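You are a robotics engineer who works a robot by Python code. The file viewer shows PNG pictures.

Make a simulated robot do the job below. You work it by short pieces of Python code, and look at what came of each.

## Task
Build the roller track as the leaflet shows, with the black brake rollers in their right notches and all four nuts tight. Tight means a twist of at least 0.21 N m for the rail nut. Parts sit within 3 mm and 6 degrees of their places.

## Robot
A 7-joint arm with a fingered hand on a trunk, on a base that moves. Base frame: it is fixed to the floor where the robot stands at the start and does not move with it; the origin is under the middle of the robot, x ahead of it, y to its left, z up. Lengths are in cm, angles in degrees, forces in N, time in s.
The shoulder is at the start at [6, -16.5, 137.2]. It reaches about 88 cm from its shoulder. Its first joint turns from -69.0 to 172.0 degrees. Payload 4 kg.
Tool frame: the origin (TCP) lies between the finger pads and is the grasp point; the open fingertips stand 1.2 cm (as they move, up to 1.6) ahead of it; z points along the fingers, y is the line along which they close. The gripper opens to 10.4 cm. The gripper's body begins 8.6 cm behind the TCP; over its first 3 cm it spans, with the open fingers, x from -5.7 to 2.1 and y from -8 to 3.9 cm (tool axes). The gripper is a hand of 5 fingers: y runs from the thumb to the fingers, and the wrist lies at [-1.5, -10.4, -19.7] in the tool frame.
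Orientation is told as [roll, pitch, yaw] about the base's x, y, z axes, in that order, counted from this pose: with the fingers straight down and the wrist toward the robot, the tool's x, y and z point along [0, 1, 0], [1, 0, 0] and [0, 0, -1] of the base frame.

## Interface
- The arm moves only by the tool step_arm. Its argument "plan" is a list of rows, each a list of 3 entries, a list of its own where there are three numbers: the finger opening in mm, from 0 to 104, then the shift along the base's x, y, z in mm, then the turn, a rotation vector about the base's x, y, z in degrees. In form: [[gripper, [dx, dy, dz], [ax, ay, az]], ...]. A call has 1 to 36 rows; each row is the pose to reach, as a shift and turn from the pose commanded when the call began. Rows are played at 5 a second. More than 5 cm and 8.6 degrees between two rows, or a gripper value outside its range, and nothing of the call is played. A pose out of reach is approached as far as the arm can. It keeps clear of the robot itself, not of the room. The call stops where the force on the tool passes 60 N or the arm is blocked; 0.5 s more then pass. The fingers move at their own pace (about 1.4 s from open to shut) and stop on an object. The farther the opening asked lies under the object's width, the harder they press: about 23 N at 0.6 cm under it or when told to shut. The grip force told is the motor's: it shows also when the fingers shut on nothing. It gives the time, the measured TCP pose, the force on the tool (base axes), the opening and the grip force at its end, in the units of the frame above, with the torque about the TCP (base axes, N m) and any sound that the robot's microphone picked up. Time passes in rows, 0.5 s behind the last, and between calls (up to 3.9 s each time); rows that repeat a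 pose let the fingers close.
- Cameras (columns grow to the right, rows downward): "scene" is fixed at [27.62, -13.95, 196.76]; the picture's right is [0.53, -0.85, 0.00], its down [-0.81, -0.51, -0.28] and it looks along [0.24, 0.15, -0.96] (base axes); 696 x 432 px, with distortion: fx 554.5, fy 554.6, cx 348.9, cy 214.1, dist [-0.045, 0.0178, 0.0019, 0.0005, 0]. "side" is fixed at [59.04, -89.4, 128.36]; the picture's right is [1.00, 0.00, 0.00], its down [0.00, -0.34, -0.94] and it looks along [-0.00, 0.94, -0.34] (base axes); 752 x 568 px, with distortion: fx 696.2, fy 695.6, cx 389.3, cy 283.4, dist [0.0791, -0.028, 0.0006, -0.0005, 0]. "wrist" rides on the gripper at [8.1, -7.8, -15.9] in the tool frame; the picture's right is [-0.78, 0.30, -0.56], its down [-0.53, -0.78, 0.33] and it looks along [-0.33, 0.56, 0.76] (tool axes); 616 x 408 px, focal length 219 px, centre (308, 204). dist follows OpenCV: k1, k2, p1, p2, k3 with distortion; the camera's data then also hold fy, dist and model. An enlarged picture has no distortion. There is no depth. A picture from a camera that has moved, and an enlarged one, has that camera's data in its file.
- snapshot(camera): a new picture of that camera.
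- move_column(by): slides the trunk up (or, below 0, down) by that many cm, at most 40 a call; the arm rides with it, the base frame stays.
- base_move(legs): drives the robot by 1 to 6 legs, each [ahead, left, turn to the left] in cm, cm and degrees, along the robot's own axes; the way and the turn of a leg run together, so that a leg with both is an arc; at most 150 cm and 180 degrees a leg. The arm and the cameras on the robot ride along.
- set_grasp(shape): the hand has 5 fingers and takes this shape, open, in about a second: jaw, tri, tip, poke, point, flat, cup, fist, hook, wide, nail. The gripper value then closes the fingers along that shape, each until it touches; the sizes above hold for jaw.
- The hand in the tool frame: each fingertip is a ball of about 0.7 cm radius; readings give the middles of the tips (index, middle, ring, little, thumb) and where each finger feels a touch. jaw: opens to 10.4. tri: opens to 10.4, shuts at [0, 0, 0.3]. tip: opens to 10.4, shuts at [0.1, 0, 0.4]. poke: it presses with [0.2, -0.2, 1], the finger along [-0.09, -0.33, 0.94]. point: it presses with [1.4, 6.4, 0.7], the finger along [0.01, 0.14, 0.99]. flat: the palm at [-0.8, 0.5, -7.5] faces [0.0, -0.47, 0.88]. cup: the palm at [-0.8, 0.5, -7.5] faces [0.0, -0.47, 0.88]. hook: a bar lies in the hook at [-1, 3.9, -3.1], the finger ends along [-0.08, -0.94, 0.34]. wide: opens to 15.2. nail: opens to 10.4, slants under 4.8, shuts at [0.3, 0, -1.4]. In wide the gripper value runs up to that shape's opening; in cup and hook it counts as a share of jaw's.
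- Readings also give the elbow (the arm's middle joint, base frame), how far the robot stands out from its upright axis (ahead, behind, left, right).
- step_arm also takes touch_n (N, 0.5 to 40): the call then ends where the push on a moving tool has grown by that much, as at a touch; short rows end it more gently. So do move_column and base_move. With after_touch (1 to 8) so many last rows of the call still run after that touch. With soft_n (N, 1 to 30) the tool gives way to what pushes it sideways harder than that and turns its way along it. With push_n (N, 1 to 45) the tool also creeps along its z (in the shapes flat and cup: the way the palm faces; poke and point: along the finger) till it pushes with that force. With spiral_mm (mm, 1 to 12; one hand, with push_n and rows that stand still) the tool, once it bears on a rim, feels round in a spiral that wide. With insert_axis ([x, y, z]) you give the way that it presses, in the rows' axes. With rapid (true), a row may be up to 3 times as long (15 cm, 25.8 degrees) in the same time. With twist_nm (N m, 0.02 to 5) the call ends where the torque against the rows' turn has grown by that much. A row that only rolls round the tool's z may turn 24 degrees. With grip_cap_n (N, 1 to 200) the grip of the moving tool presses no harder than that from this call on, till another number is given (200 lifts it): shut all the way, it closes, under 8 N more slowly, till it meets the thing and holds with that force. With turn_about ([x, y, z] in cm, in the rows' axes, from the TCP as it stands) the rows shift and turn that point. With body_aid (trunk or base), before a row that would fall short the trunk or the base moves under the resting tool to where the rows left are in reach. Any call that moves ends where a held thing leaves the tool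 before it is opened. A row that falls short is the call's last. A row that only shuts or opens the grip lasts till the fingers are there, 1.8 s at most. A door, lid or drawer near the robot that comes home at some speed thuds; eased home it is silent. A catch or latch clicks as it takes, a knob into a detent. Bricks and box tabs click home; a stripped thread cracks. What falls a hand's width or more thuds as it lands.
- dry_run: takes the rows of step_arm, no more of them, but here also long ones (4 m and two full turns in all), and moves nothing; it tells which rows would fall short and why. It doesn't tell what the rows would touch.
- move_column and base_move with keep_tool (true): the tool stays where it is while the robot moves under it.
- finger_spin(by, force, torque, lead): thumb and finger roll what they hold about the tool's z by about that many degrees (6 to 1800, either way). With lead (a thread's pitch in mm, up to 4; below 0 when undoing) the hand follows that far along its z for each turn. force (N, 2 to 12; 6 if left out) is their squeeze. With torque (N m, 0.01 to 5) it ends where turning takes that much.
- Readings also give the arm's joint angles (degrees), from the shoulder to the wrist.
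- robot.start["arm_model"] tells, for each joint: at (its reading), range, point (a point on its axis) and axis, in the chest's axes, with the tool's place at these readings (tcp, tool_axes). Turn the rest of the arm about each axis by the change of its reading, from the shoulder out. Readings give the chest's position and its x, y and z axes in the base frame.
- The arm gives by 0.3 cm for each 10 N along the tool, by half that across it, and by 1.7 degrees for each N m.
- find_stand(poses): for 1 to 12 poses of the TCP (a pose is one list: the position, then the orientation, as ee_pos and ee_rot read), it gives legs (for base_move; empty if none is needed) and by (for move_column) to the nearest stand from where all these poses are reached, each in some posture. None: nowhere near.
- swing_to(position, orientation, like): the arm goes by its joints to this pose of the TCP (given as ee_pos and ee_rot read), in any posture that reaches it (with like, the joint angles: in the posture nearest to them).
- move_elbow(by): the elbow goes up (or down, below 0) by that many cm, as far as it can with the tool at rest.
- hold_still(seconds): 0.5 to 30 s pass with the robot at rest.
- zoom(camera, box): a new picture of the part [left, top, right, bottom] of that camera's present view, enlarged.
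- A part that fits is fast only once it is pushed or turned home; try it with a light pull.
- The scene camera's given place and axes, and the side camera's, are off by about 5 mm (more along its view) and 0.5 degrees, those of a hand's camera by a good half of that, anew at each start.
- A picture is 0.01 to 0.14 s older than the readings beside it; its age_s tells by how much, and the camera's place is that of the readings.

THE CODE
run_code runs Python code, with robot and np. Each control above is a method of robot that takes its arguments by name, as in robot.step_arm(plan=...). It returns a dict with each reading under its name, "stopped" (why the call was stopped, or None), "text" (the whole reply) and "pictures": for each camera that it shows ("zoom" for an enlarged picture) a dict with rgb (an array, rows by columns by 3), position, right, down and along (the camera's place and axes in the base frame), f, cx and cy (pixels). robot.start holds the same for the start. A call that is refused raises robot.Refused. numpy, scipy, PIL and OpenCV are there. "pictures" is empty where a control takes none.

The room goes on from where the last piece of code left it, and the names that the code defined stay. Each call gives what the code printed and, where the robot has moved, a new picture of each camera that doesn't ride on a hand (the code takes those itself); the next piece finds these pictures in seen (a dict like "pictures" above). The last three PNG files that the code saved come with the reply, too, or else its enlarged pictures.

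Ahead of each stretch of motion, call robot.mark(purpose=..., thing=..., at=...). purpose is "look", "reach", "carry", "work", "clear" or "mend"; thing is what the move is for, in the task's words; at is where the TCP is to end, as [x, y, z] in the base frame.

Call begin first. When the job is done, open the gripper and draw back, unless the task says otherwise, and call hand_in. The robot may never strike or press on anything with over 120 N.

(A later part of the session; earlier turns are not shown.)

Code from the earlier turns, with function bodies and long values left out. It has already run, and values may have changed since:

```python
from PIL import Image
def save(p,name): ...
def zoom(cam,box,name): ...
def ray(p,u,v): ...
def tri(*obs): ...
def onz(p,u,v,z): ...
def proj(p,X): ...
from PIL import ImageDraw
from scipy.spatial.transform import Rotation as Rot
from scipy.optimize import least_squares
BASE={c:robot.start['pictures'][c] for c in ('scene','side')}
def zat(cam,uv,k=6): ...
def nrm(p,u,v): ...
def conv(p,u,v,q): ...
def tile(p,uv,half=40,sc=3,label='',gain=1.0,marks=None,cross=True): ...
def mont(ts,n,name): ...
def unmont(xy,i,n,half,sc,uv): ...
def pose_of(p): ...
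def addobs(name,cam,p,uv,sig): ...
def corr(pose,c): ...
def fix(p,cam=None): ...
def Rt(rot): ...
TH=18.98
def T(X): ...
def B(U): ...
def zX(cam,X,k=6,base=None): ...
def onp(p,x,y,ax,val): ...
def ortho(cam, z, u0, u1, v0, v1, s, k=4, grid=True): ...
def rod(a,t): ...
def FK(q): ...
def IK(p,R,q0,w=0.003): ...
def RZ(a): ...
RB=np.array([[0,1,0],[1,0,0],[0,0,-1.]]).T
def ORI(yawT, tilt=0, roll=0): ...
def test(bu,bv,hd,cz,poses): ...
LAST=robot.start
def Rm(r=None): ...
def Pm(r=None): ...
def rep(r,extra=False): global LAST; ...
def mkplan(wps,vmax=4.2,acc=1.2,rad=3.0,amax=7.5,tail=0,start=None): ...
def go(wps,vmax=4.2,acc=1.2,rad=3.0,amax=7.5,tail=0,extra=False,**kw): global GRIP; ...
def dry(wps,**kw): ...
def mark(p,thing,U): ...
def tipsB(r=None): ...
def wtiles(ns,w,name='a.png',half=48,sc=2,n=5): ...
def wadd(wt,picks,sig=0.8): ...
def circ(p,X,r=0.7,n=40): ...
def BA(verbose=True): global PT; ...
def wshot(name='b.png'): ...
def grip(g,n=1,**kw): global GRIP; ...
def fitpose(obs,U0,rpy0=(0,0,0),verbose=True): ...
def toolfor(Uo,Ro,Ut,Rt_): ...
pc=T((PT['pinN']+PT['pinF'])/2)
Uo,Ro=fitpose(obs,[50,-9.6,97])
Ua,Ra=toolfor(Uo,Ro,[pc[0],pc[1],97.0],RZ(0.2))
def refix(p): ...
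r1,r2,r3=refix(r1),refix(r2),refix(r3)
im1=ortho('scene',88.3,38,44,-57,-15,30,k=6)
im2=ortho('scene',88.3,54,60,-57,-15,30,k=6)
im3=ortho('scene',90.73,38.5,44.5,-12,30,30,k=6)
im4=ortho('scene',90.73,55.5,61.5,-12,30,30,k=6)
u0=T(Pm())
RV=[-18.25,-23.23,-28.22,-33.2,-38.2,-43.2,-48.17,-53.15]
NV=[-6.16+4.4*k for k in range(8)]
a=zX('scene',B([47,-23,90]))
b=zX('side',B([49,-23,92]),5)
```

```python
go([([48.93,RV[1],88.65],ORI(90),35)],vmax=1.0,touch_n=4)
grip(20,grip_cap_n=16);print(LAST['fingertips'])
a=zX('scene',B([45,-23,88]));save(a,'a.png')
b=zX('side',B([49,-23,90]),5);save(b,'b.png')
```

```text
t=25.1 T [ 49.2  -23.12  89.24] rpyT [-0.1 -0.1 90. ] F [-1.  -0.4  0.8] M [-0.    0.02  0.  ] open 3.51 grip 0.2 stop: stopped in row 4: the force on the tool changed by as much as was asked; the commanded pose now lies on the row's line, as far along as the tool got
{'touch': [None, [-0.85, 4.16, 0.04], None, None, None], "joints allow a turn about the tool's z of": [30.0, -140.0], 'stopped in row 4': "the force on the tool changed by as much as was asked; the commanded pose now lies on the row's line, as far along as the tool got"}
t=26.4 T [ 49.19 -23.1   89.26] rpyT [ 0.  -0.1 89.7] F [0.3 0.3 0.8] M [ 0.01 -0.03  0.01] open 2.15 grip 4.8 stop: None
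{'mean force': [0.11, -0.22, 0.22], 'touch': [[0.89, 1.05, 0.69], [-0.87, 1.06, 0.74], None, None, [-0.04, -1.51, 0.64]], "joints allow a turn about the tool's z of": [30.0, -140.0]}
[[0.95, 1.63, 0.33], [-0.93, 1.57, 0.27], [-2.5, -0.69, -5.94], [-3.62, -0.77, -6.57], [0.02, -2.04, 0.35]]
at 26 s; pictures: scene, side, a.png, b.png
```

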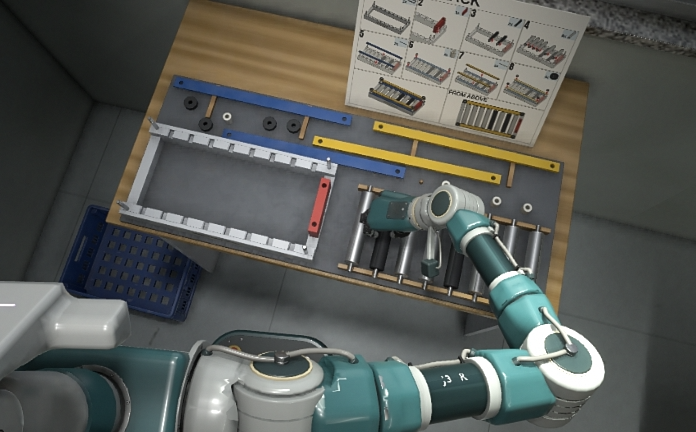

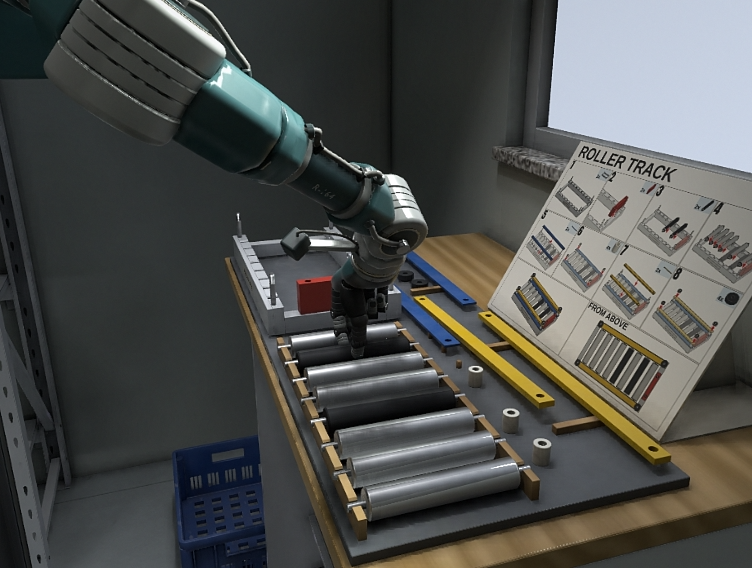

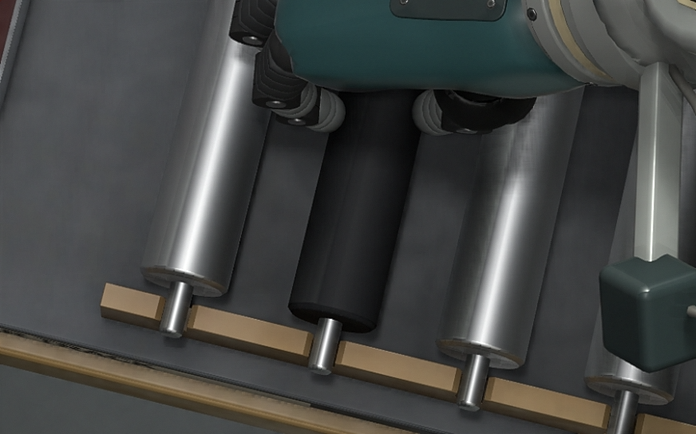

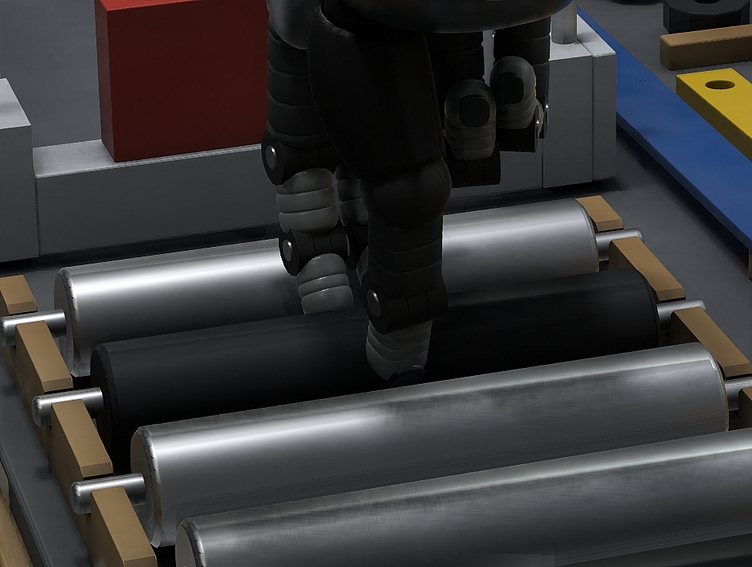

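```python
grip(10);print(LAST['fingertips'])
UG=T(Pm());RG=Rm()
mark('carry','black brake roller',[50.1,NV[3],91.4])
go([(UG+[0,0,2.0],None,None)],vmax=0.8,tail=2);print(LAST['fingertips'])
a=zX('scene',B([45,-23,90]));save(a,'a.png')
b=zX('side',B([49,-23,91]),5);save(b,'b.png')
```

```text
t=26.8 T [ 49.19 -23.11  89.25] rpyT [ 0.  -0.1 89.7] F [0.1 0.3 1.6] M [ 0.03  0.01 -0.01] open 2.19 grip 5.0 stop: None
{'mean force': [0.15, 0.63, 1.17], 'touch': [[0.79, 1.18, 0.66], [-0.98, 1.03, 0.76], None, None, [0.04, -1.38, 0.59]], "joints allow a turn about the tool's z of": [30.0, -140.0]}
[[0.86, 1.61, 0.43], [-0.94, 1.57, 0.34], [-2.51, -0.6, -6.02], [-3.62, -0.77, -6.57], [0.06, -1.89, 0.24]]
t=27.9 T [ 49.02 -23.15  90.63] rpyT [ 0.   0.  89.9] F [-0.2 -0.3 -0.3] M [-0.01  0.01  0.  ] open 1.08 grip 15.8 stop: stopped in row 4: the held thing left the tool; the commanded pose is now the measured one
{"joints allow a turn about the tool's z of": [30.0, -140.0], 'stopped in row 4': 'the held thing left the tool; the commanded pose is now the measured one'}
[[0.87, 0.98, 0.43], [-0.95, 1.14, 0.37], [-2.49, -0.69, -5.59], [-3.63, -0.86, -6.17], [0.06, -1.23, 0.29]]
at 28 s; pictures: scene, side, a.png, b.png
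```

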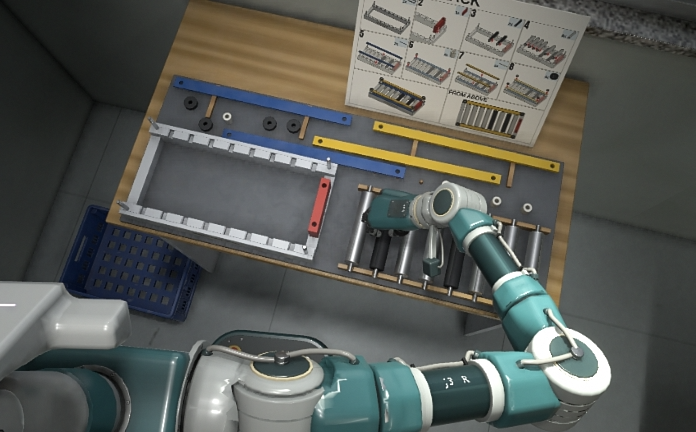

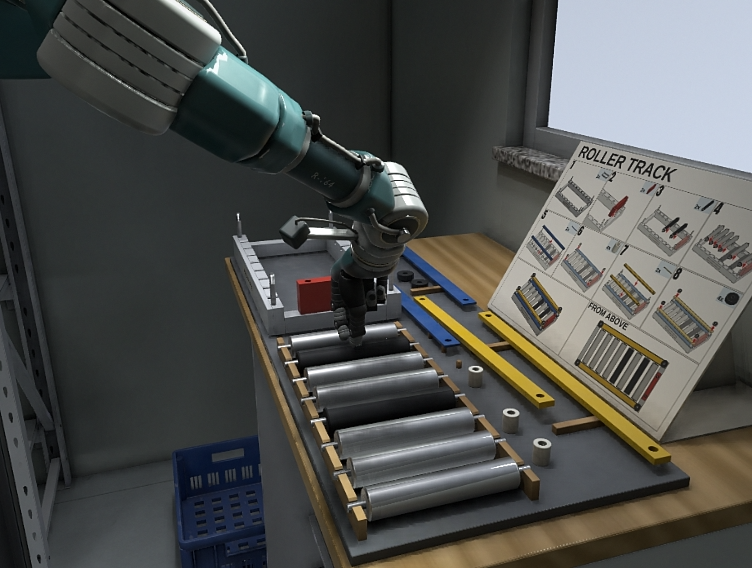

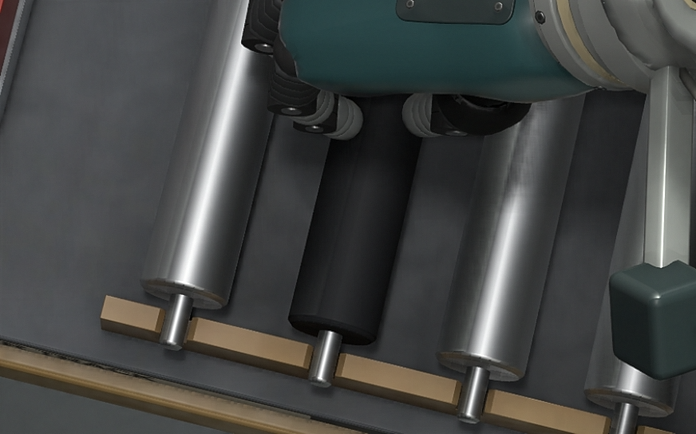

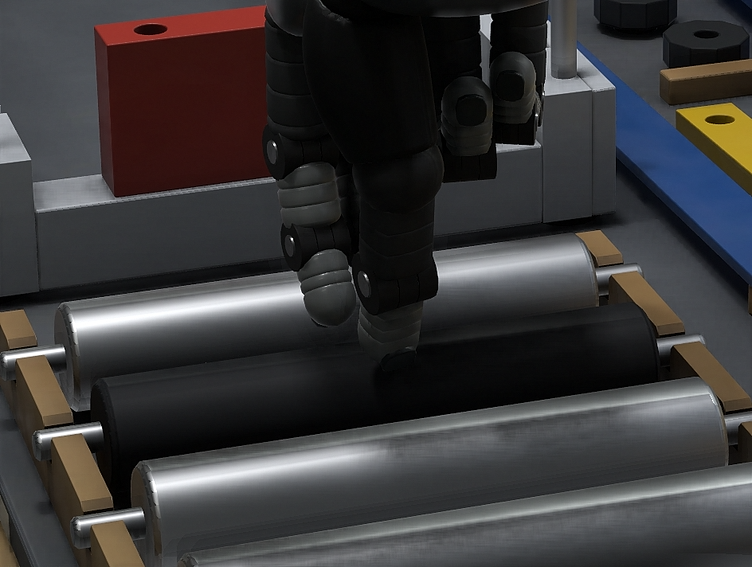

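```python
ao=zX('scene',B([47,-23,90]));bo=zX('side',B([49,-23,92]),5)
Po=B([48.97,-23.22,91.44]);Rr=ORI(89.7,0,0.4)
for n,pa,pb in(('idxDIP',(267,167),(287,237)),('idxPIP',(243,152),(272,143)),('thDIP',(475,188),(384,301)),('idx tip',(288,161),(325,292)),('th tip',(442,174),(408,362))):
    X,e=tri((ao,*pa),(bo,*pb));print(n,Rr.T@(X-Po),e)
print('closed 1.08')
for n,pa,pb in(('idxDIP',(311,128),(289,246)),('idxPIP',(283,112),(273,155)),('thDIP',(456,133),(363,287))):
    X,e=tri((a,*pa),(b,*pb));print(n,Rm().T@(X-Pm()),e)
print(refix(zX('scene',B([47,-23,90])))['f'])
```

```text
idxDIP [ 1.62  3.1  -0.95] [0.1, 0.1]
idxPIP [ 1.87  3.89 -3.37] [0.01, 0.01]
thDIP [ 0.81 -3.52 -1.71] [0.05, 0.05]
idx tip [0.81 2.51 0.54] [0.04, 0.04]
th tip [-0.04 -2.47  0.57] [0.0, 0.0]
closed 1.08
idxDIP [ 1.82  2.08 -0.88] [0.01, 0.01]
idxPIP [ 2.01  3.03 -3.14] [0.05, 0.05]
thDIP [ 1.02 -2.5  -1.51] [0.03, 0.03]
3325.6
at 28 s; pictures: 193_zoom.png, 194_zoom.png, 195_zoom.png
```

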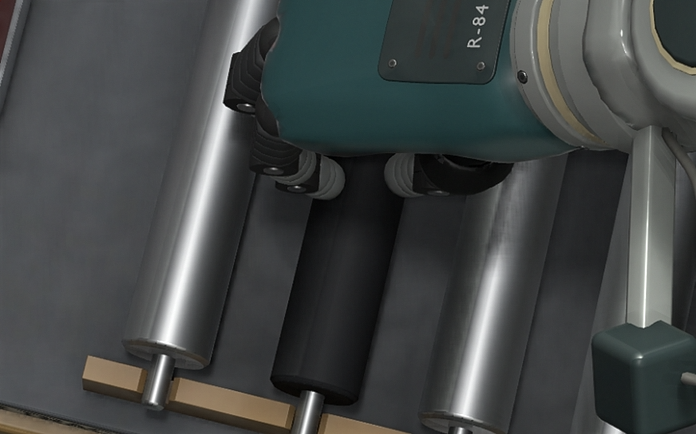

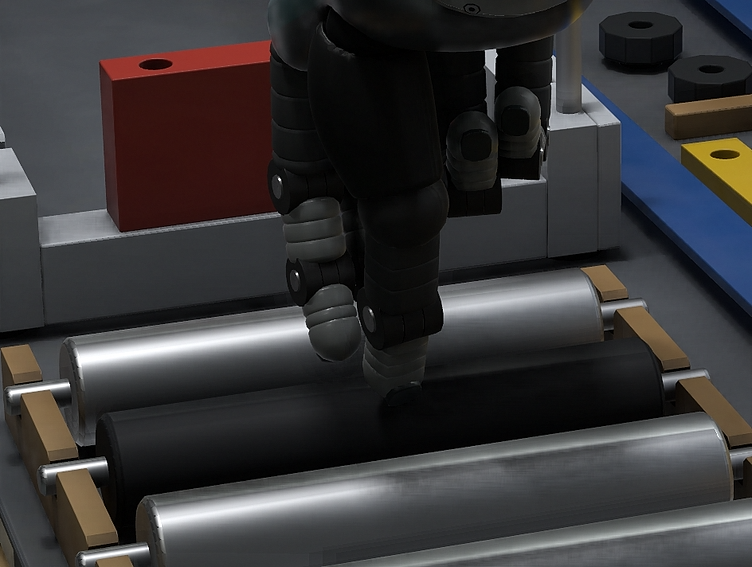

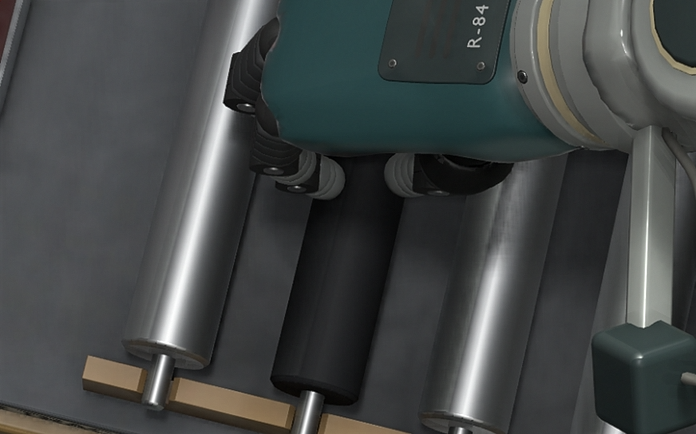

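```python
def tcp_for(Uc,R,off): return np.array(Uc,float)-T(R@np.array(off,float))
ZR=87.8
Rg=ORI(90,-7);Ug=tcp_for([48.95,RV[1]-0.03,ZR],Rg,[0,0,0.55])
mark('mend','black brake roller',Ug)
GRIP=11.
go([(Ug+[0,0,1.9],Rg,31,0.15),(Ug,None,31,0.5)],rad=0.2,touch_n=5)
print(LAST['fingertips'])
```

```text
t=34.5 T [ 48.97 -23.43  88.29] rpyT [ 0.  -6.8 89.8] F [ 0.9 -0.3  2.6] M [ 0.05 -0.01  0.02] open 2.91 grip 0.1 stop: None
{'touch': [None, [-0.81, 4.08, -0.04], None, None, [-0.04, -3.47, -0.58]], "joints allow a turn about the tool's z of": [40.0, -130.0]}
[[0.87, 2.26, 0.36], [-0.77, 2.15, 0.45], [-2.51, -0.75, -5.5], [-3.63, -0.86, -6.17], [-0.01, -2.32, 0.3]]
at 34 s; pictures: scene, side
```

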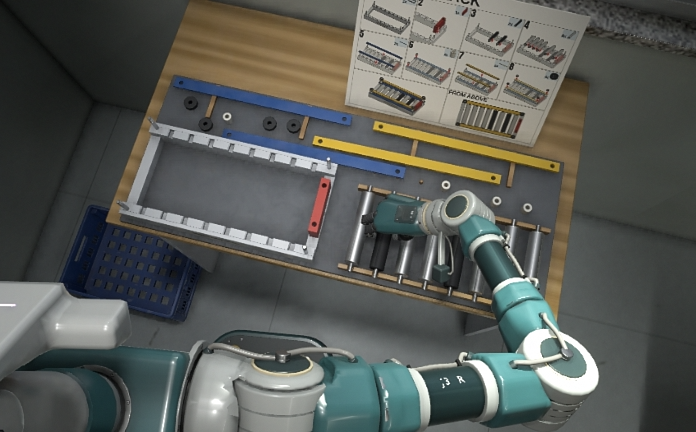

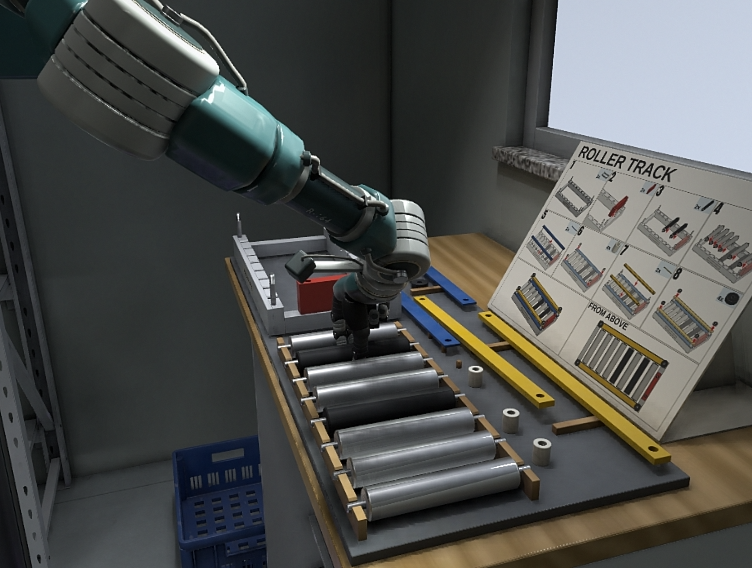

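```python
grip(15,2,grip_cap_n=16);print(LAST['fingertips'])
UG=T(Pm());RG=Rm()
if LAST['finger_force']>9:
    mark('carry','black brake roller',[50.0,NV[3],90.5])
    go([(UG+[0,0,1.5],None,None,0.8),(UG+[0,0,6],None,None,2)],tail=1);print(LAST['fingertips'])
    a=zX('scene',B([46,-23,94]),4);save(a,'a.png')
    b=zX('side',B([49,-23,94]),4.5);save(b,'b.png')
```

```text
t=35.8 T [ 48.99 -23.31  88.33] rpyT [ 0.2 -6.9 89.8] F [0.3 0.5 0.5] M [ 0.04 -0.    0.01] open 2.58 grip 15.8 stop: None
{'mean force': [-0.18, -0.32, 1.86], 'touch': [[0.86, 1.55, 0.42], [-0.82, 1.53, 0.41], None, None, [-0.04, -1.37, 0.31]], "joints allow a turn about the tool's z of": [40.0, -130.0]}
[[0.85, 2.0, 0.33], [-0.91, 1.99, 0.27], [-2.5, -0.67, -6.11], [-3.58, -0.78, -6.7], [0.01, -1.89, 0.3]]
t=37.4 T [ 48.89 -23.36  94.28] rpyT [ 0.1 -6.8 89.9] F [-0.  -0.4 -1.4] M [-0.03 -0.01  0.  ] open 2.55 grip 15.3 stop: None
{'touch': [[0.91, 1.61, 0.41], [-0.91, 1.55, 0.42], None, None, [-0.06, -1.37, 0.33]], "joints allow a turn about the tool's z of": [40.0, -130.0]}
[[0.85, 2.0, 0.33], [-0.91, 1.99, 0.27], [-2.47, -0.55, -6.59], [-3.76, -0.49, -7.13], [0.01, -1.89, 0.3]]
at 37 s; pictures: scene, side, a.png, b.png
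```

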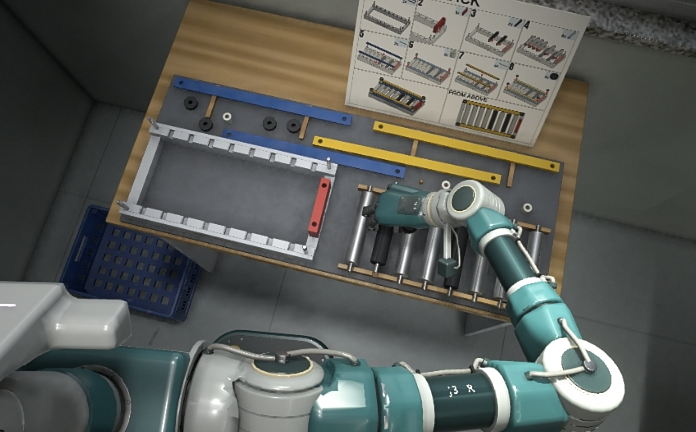

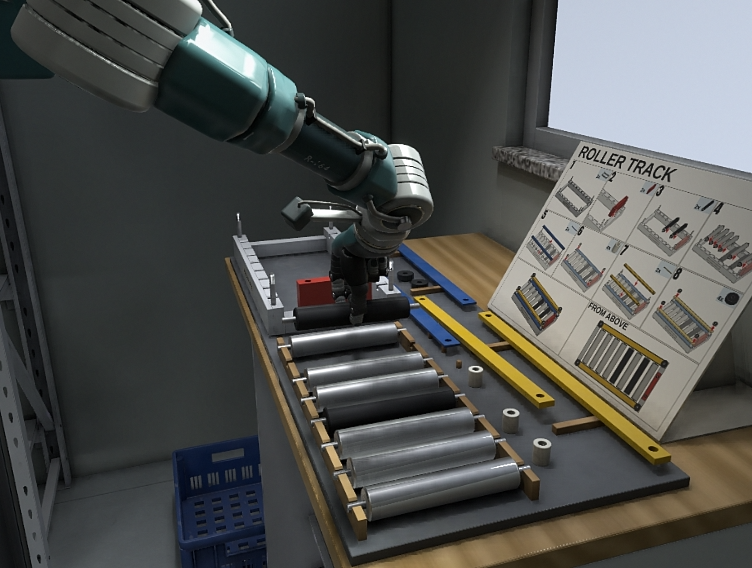

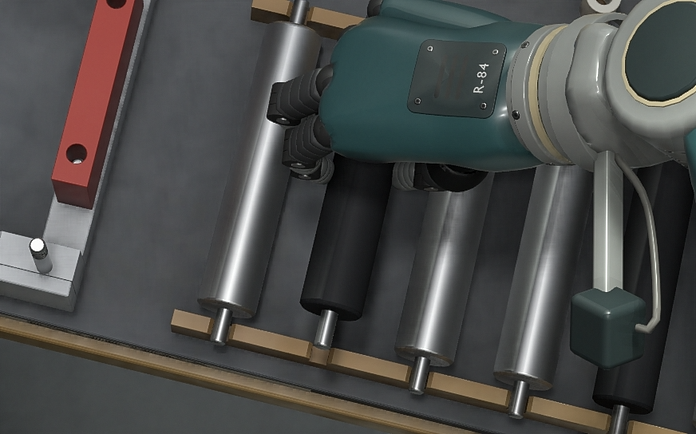

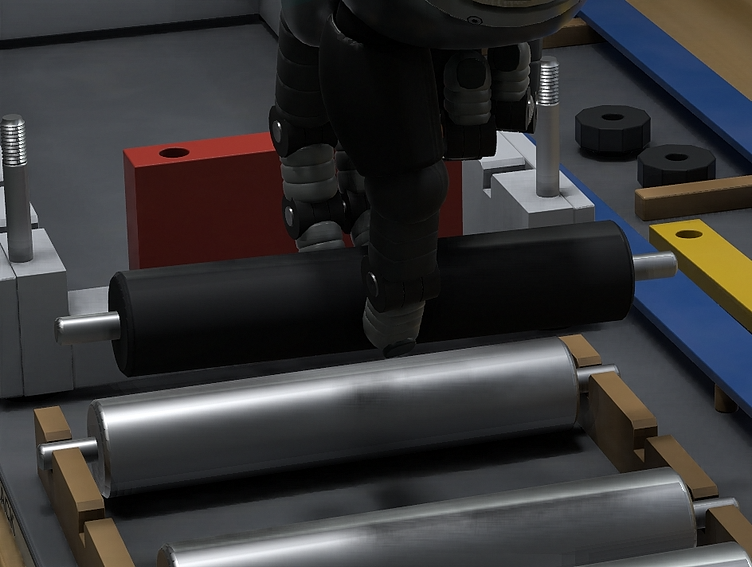

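```python
AX=9.2
def rollfit(pts,lines,U0):
    """pts: (pic, s, uv) points on the axis at s cm from the middle; lines: (pic, uv) any point of the axis"""
    def res(x):
        d=np.array([1,x[3],x[4]]);d/=np.linalg.norm(d);r=[]
        for p,s,uv in pts:
            X=B(x[:3]+s*d);r+=list((proj(p,X)-uv)*np.linalg.norm(X-p['position'])/p['f'])
        for p,uv in lines:
            o,e=ray(p,*uv);n=np.cross(e,B(d));r.append((B(x[:3])-o)@n/np.linalg.norm(n))
        return np.array(r)
    S=least_squares(res,np.r_[U0,0,0]);x=S.x
    Ro=RZ(np.degrees(np.arctan(x[3])))@Rot.from_euler('y',-np.arctan(x[4])).as_matrix()
    print('roller',x[:3],'yaw %.2f rise %.2f'%tuple(np.degrees(np.arctan(x[3:]))),'res',np.abs(S.fun).max().round(3),'in tool',Rm().T@(B(x[:3])-Pm()))
    return x[:3],Ro
Uo,Ro=rollfit([(a,-AX,(324,342)),(b,-AX,(59,329)),(b,AX,(674,264))],[(a,(361.5,175))],[49,-23,94])
ZN=89.98
Ua,Ra=toolfor(Uo,Ro,[49.95,NV[1],92.0],RZ(0.1));print(Ua)
u0=T(Pm())
mark('carry','black brake roller',Ua-[0,0,2])
go([([u0[0]+0.3,u0[1]+2,98.6],None,None),([Ua[0],Ua[1],98.6],Ra,None),(Ua,None,None,2.5)],rad=3,tail=1)
w=wshot('c.png')
a=zX('scene',B([45,NV[1],92]));save(a,'a.png')
b=zX('side',B([50,NV[1],92]),5);save(b,'b.png')
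```

```text
roller [ 49.07 -23.16  93.78] yaw 0.71 rise -1.81 res 0.109 in tool [-0.18  0.14  0.52]
[49.75 -1.96 92.5 ]
t=40.2 T [49.76 -1.94 92.46] rpyT [-1.7 -7.2 89.6] F [-0.3  0.4 -2.7] M [0.01 0.02 0.01] open 2.58 grip 16.4 stop: None
{'touch': [[0.91, 1.58, 0.43], [-0.89, 1.6, 0.44], None, None, [-0.02, -1.45, 0.31]], "joints allow a turn about the tool's z of": [170.0, -190.0]}
at 40 s; pictures: scene, side, c.png, a.png, b.png
```

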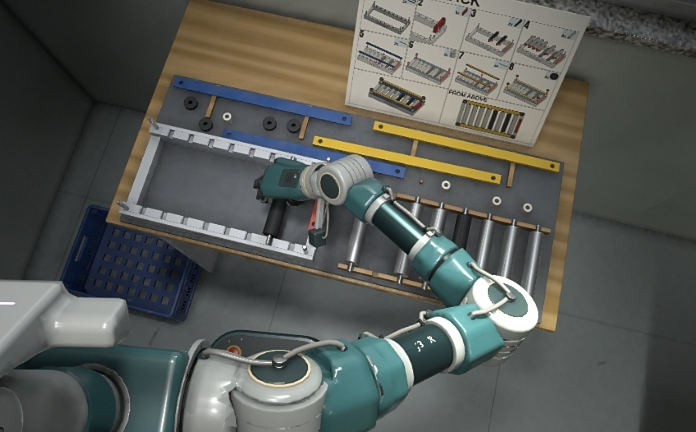

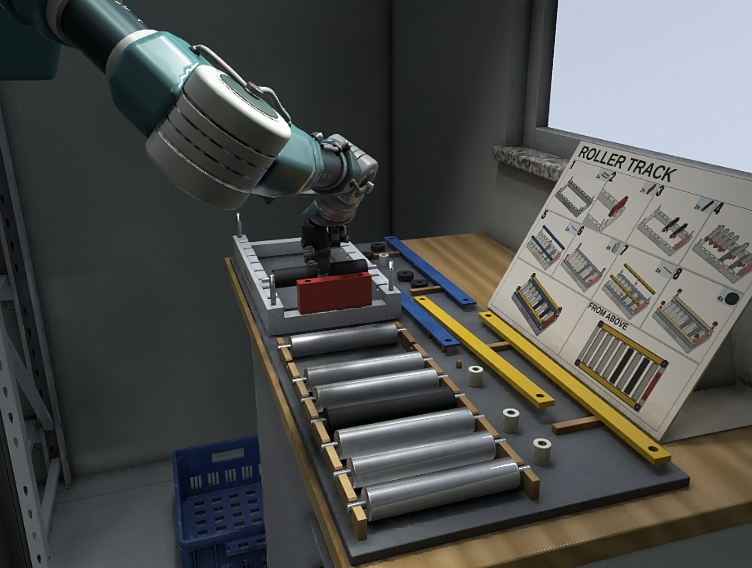

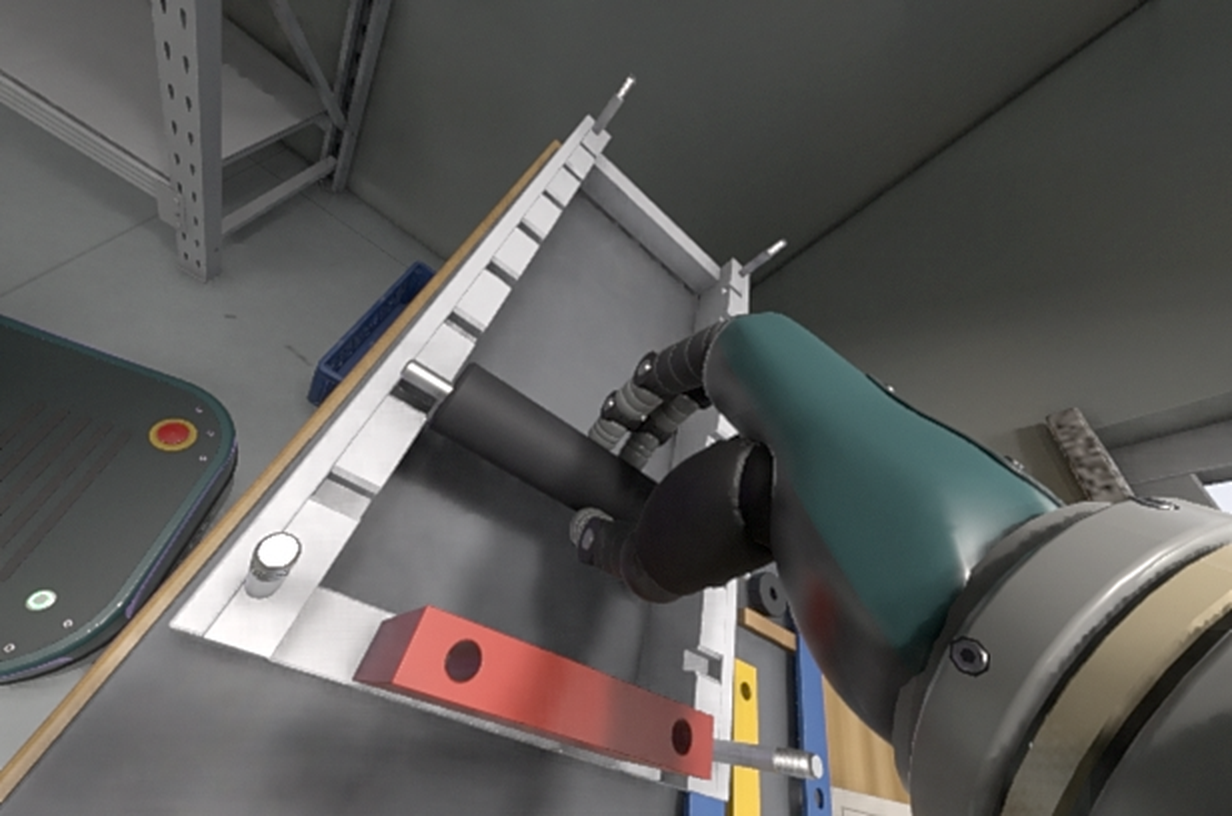

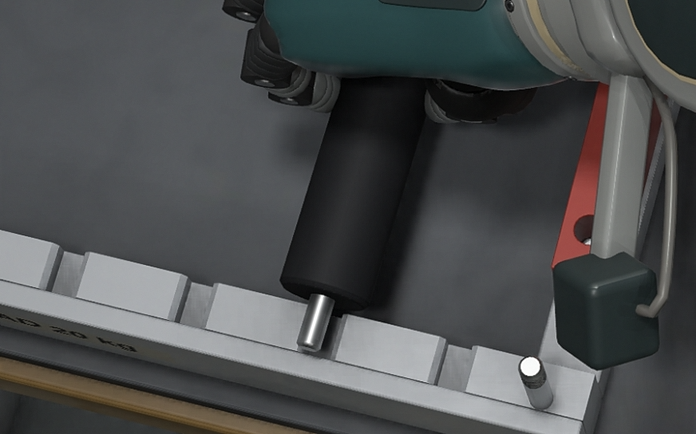

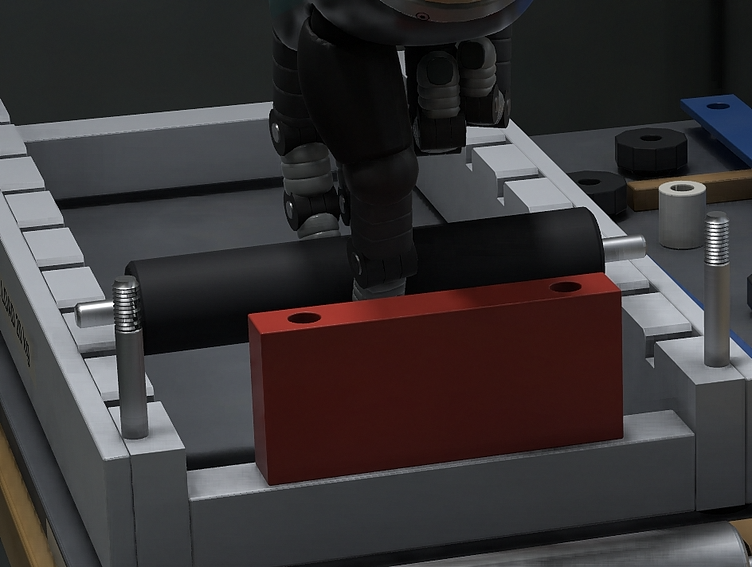

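```python
Uo,Ro=rollfit([(a,-AX,(309,343)),(b,-AX,(79,316)),(b,AX,(643,246))],[(a,(379.5,105))],[50,-2,92])
def rollwire(Uo,Ro):
    t=np.linspace(0,2*np.pi,60,endpoint=False);P=[]
    for s,r in((-AX,.4),(AX,.4),(-7.5,1.5),(7.5,1.5)):
        P.append(np.stack([np.full_like(t,s),r*np.cos(t),r*np.sin(t)],1))
    return B(Uo+np.vstack(P)@Ro.T)
def over(p,X,name,gain=1.5,sc=1):
    im=Image.fromarray((255*(p['rgb']/255.)**(1/gain)).astype(np.uint8))
    if sc!=1: im=im.resize((im.size[0]*sc,im.size[1]*sc),Image.BICUBIC)
    d=ImageDraw.Draw(im)
    for x,y in proj(p,X): d.point([(x+.5)*sc,(y+.5)*sc],fill=(255,0,255))
    im.save(name)
W=rollwire(Uo,Ro)
over(a,W,'a.png',sc=2);over(b,W,'b.png',sc=2)
c=zX('wrist',B(Uo-[7,0,0]),4,base=w);over(c,W,'c.png')
```

```text
roller [49.83 -1.7  92.03] yaw -0.04 rise 0.77 res 0.061 in tool [-0.05  0.19  0.46]
at 40 s; pictures: a.png, b.png, c.png
```

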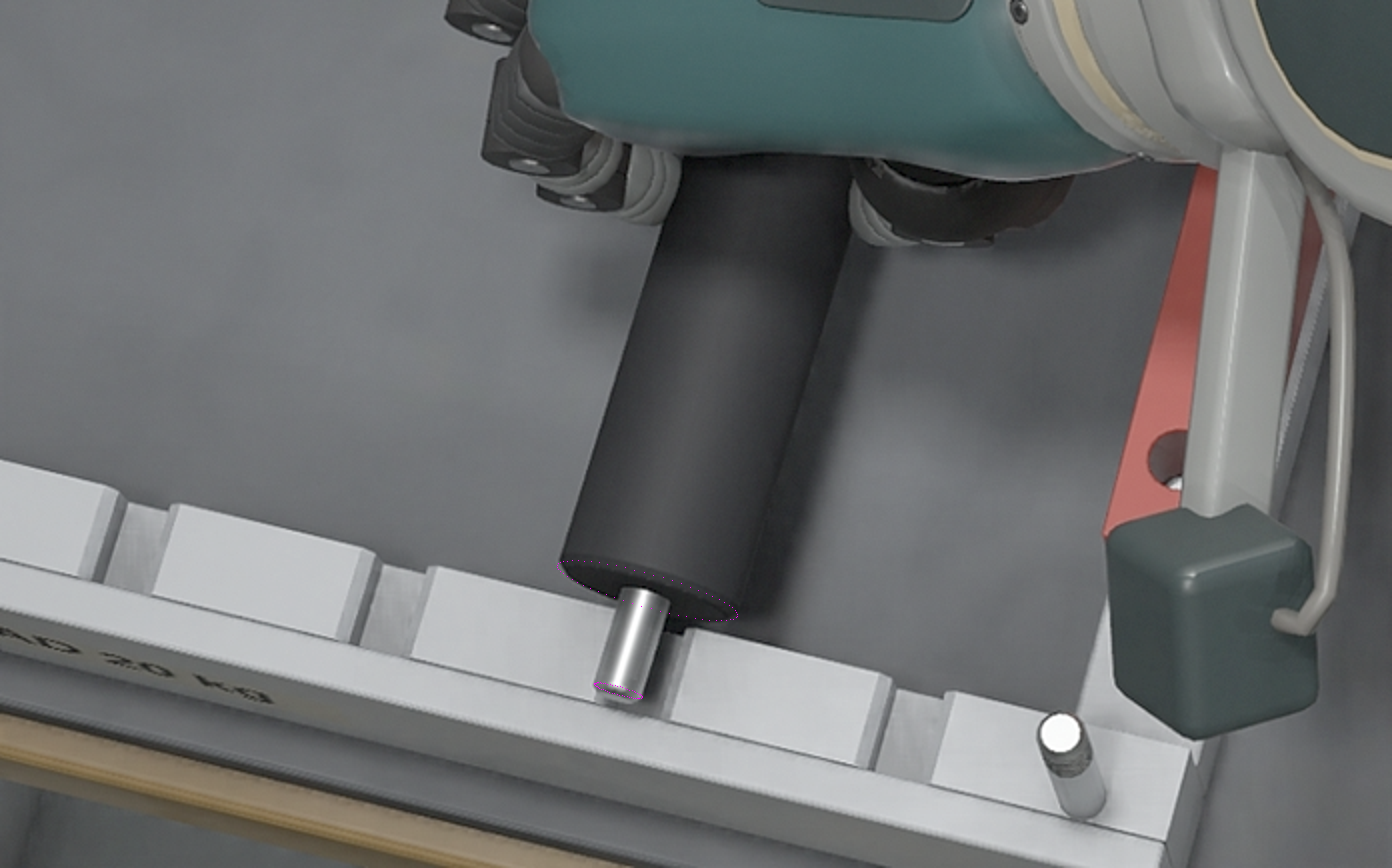

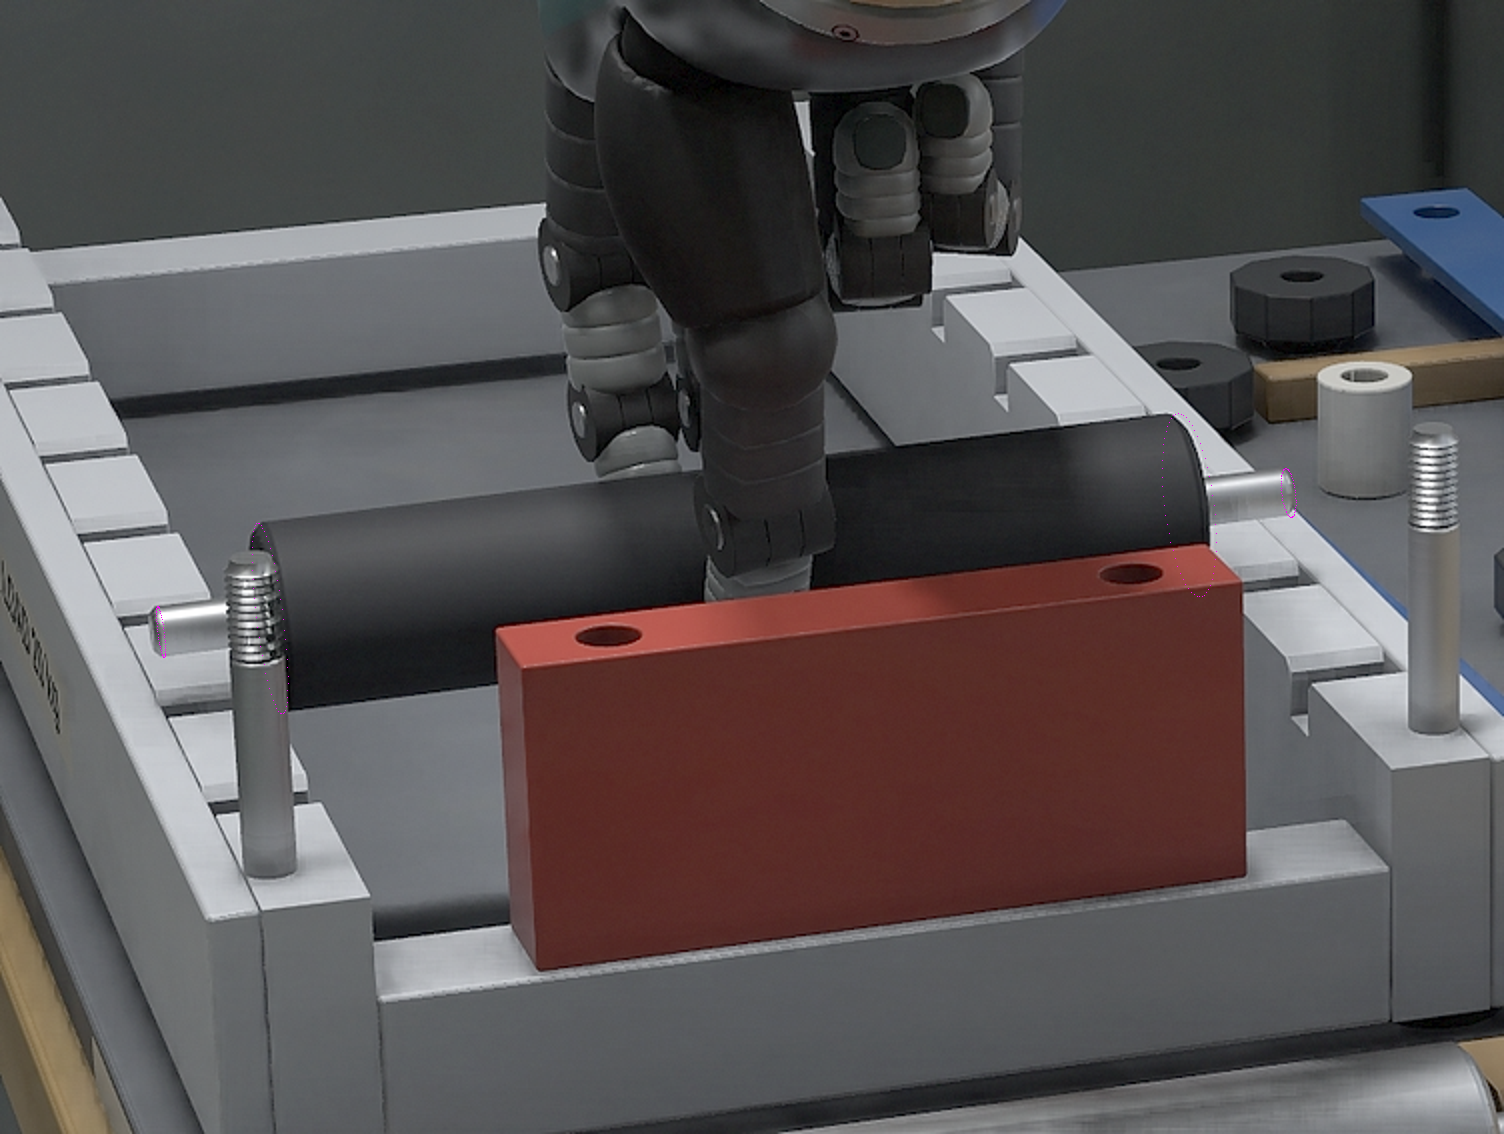

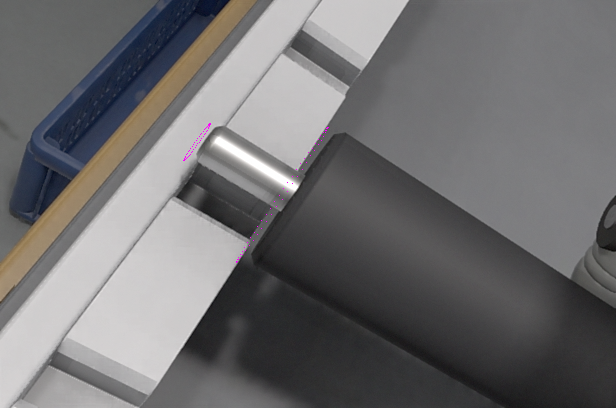

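```python
Ua,Ra=toolfor(Uo,Ro,[49.95,NV[1],91.6],RZ(0.1))
go([(Ua,Ra,None,0.5),(Ua-[0,0,1.9],None,None,0.5)],rad=0.2,touch_n=3)
print(T(Pm())-Ua+[0,0,91.6])
a=zX('scene',B([45,NV[1],90]));save(a,'a.png')
b=zX('side',B([50,NV[1],92]),5);save(b,'b.png')
```

```text
t=41.8 T [49.97 -1.9  90.89] rpyT [-1.2 -7.2 89.5] F [ 0.1  0.2 -1.9] M [-0.02 -0.   -0.01] open 2.4 grip 15.8 stop: stopped in row 5: the force on the tool changed by as much as was asked; the commanded pose now lies on the row's line, as far along as the tool got
{'touch': [[0.92, 1.54, 0.48], [-0.91, 1.56, 0.34], None, None, [0.04, -1.44, 0.42]], "joints allow a turn about the tool's z of": [170.0, -170.0], 'stopped in row 5': "the force on the tool changed by as much as was asked; the commanded pose now lies on the row's line, as far along as the tool got"}
[ 0.07  0.1  90.45]
at 42 s; pictures: scene, side, a.png, b.png
```

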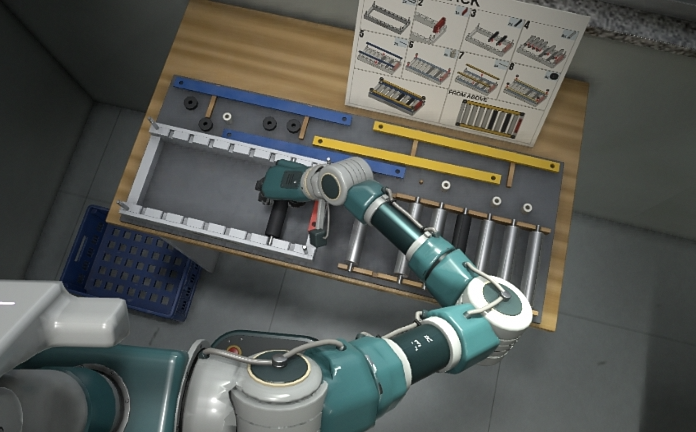

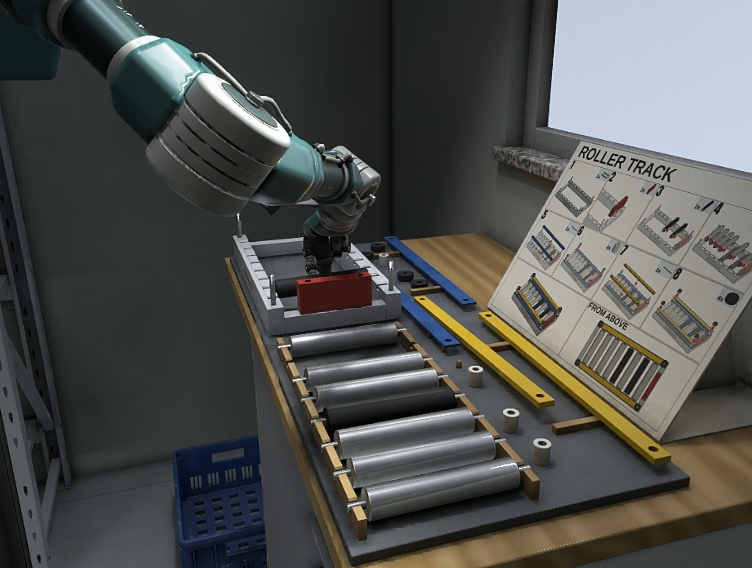

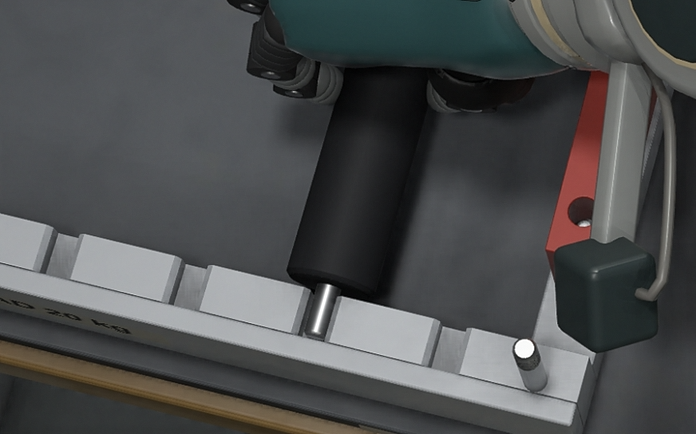

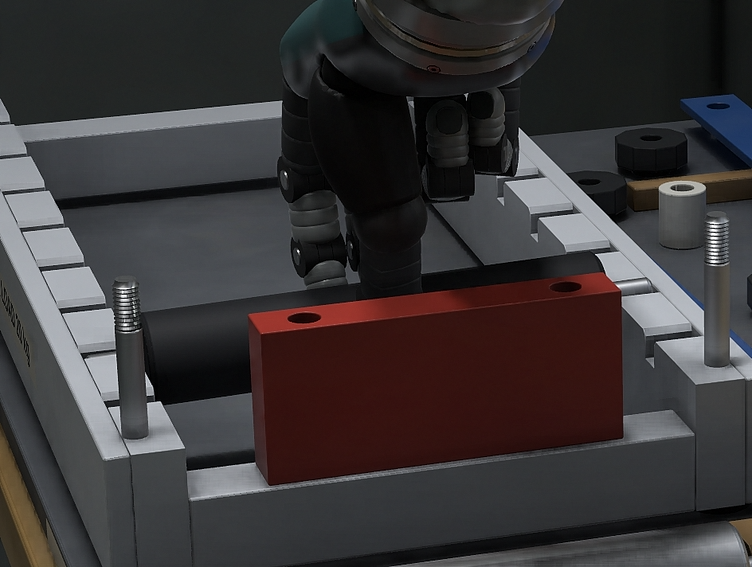

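```python
print(onp(b,649,285,1,-1.74),onp(a,313,335,2,90.1))
b2=zX('side',B([58.5,NV[1],90.7]));
mont([tile(b2,proj(b2,B([58.8,NV[1],90.7])),70,4,'far',1.4,cross=False,marks=proj(b2,B([[59.37,v,90.73] for v in np.arange(-4,1,.1)]+[[u,NV[1]+s,90.73] for u in np.arange(57.8,59.4,.05) for s in(-.65,.65)]))),tile(a,(315,320),70,4,'near',1.2,cross=False)],2,'a.png')
```

```text
[59.18 -1.74 90.79] [40.78 -1.73 90.1 ]
at 42 s; pictures: a.png
```

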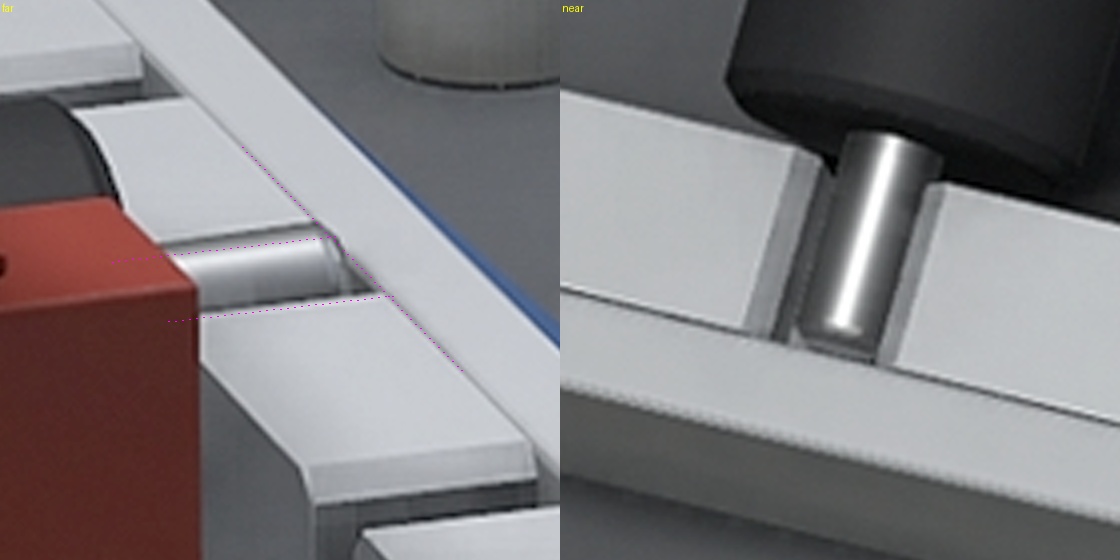

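```python
EST=[np.array(LAST['ee_pos'],float),Rt(LAST['ee_rot'])]
def Pm(r=None): return EST[0].copy() if r is None else np.array(r['ee_pos'],float)
def Rm(r=None): return EST[1].copy() if r is None else Rt(r['ee_rot'])
_rep=rep
def rep(r,extra=False,pred=None,k=0.4):
    global LAST
    pm,rm=Pm(r),Rm(r)
    if pred is None or np.linalg.norm(pm-pred[0])>0.45: EST[0],EST[1]=pm,rm
    else:
        EST[0]=pred[0]+k*(pm-pred[0]);EST[1]=Rot.from_rotvec(k*Rot.from_matrix(rm@pred[1].T).as_rotvec()).as_matrix()@pred[1]
    LAST=r
    e=Rot.from_matrix(RZ(-TH)@rm@RB.T).as_euler('xyz',degrees=True)
    print('t=%.1f'%r['clock'],'T',T(pm),'rpyT',e.round(1),'F',T(r.get('mean force',r['wrist_force'])).round(1),'M',T(r['moment']),'open',r['opening'],'grip',r['finger_force'],'stop:',(r['stopped'] or '')[:90])
    ks=[k for k in r if k not in robot.start and k not in('pictures','text','mean force') and not k.startswith(('joints allow','stopped in'))]
    if ks: print('   ',{k:r[k] for k in ks})
    if extra: print(r['text'])
    return r
def play(rows,extra=False,**kw):
    global GRIP
    assert len(rows)<=36,len(rows)
    p,R=Pm(),Rm()
    r=robot.step_arm(plan=rows,**kw);GRIP=rows[-1][0]
    pred=(p+np.array(rows[-1][1])/10,Rot.from_rotvec(np.radians(rows[-1][2])).as_matrix()@R)
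    if r['stopped'] or any(k in kw for k in('push_n','soft_n','spiral_mm')): pred=None
    return rep(r,extra,pred)
def go(wps,vmax=4.2,acc=1.2,rad=3.0,amax=7.5,tail=0,extra=False,**kw):
    return play(mkplan(wps,vmax,acc,rad,amax,tail),extra,**kw)
def grip(g,n=1,**kw): return play([[float(g),[0,0,0],[0,0,0]]]*n,**kw)
u0=T(Pm())
mark('clear','black brake roller',u0+[0,0,6])
grip(34)
Rg=ORI(90,-7);Ug=tcp_for([48.95,RV[4]-0.03,ZR],Rg,[0,0,0.55])
mark('reach','second black brake roller',Ug)
go([([u0[0],u0[1],98.5],None,34),([Ug[0],Ug[1],98.5],Rg,34),(Ug+[0,0,2.2],None,31,2.5)],rad=4)
print(LAST['joint angles'])
a=zX('scene',B([50,NV[1],90]),4);save(a,'a.png')
b=zX('side',B([49,RV[4],90]),4);save(b,'b.png')
```

```text
t=43.3 T [49.93 -2.09 91.03] rpyT [-1.2 -7.2 89.6] F [-0.1  0.6 -0.3] M [-0.03 -0.01 -0.01] open 3.27 grip 0.0 stop: 
t=47.1 T [ 48.84 -38.4   90.74] rpyT [ 0.1 -6.6 90.3] F [ 1.1 -0.3  0. ] M [0.01 0.04 0.01] open 3.14 grip 0.2 stop: 
[20.9, 77.4, -56.7, 71.0, 138.5, -65.4, -118.7]
at 47 s; pictures: scene, side, a.png, b.png
```

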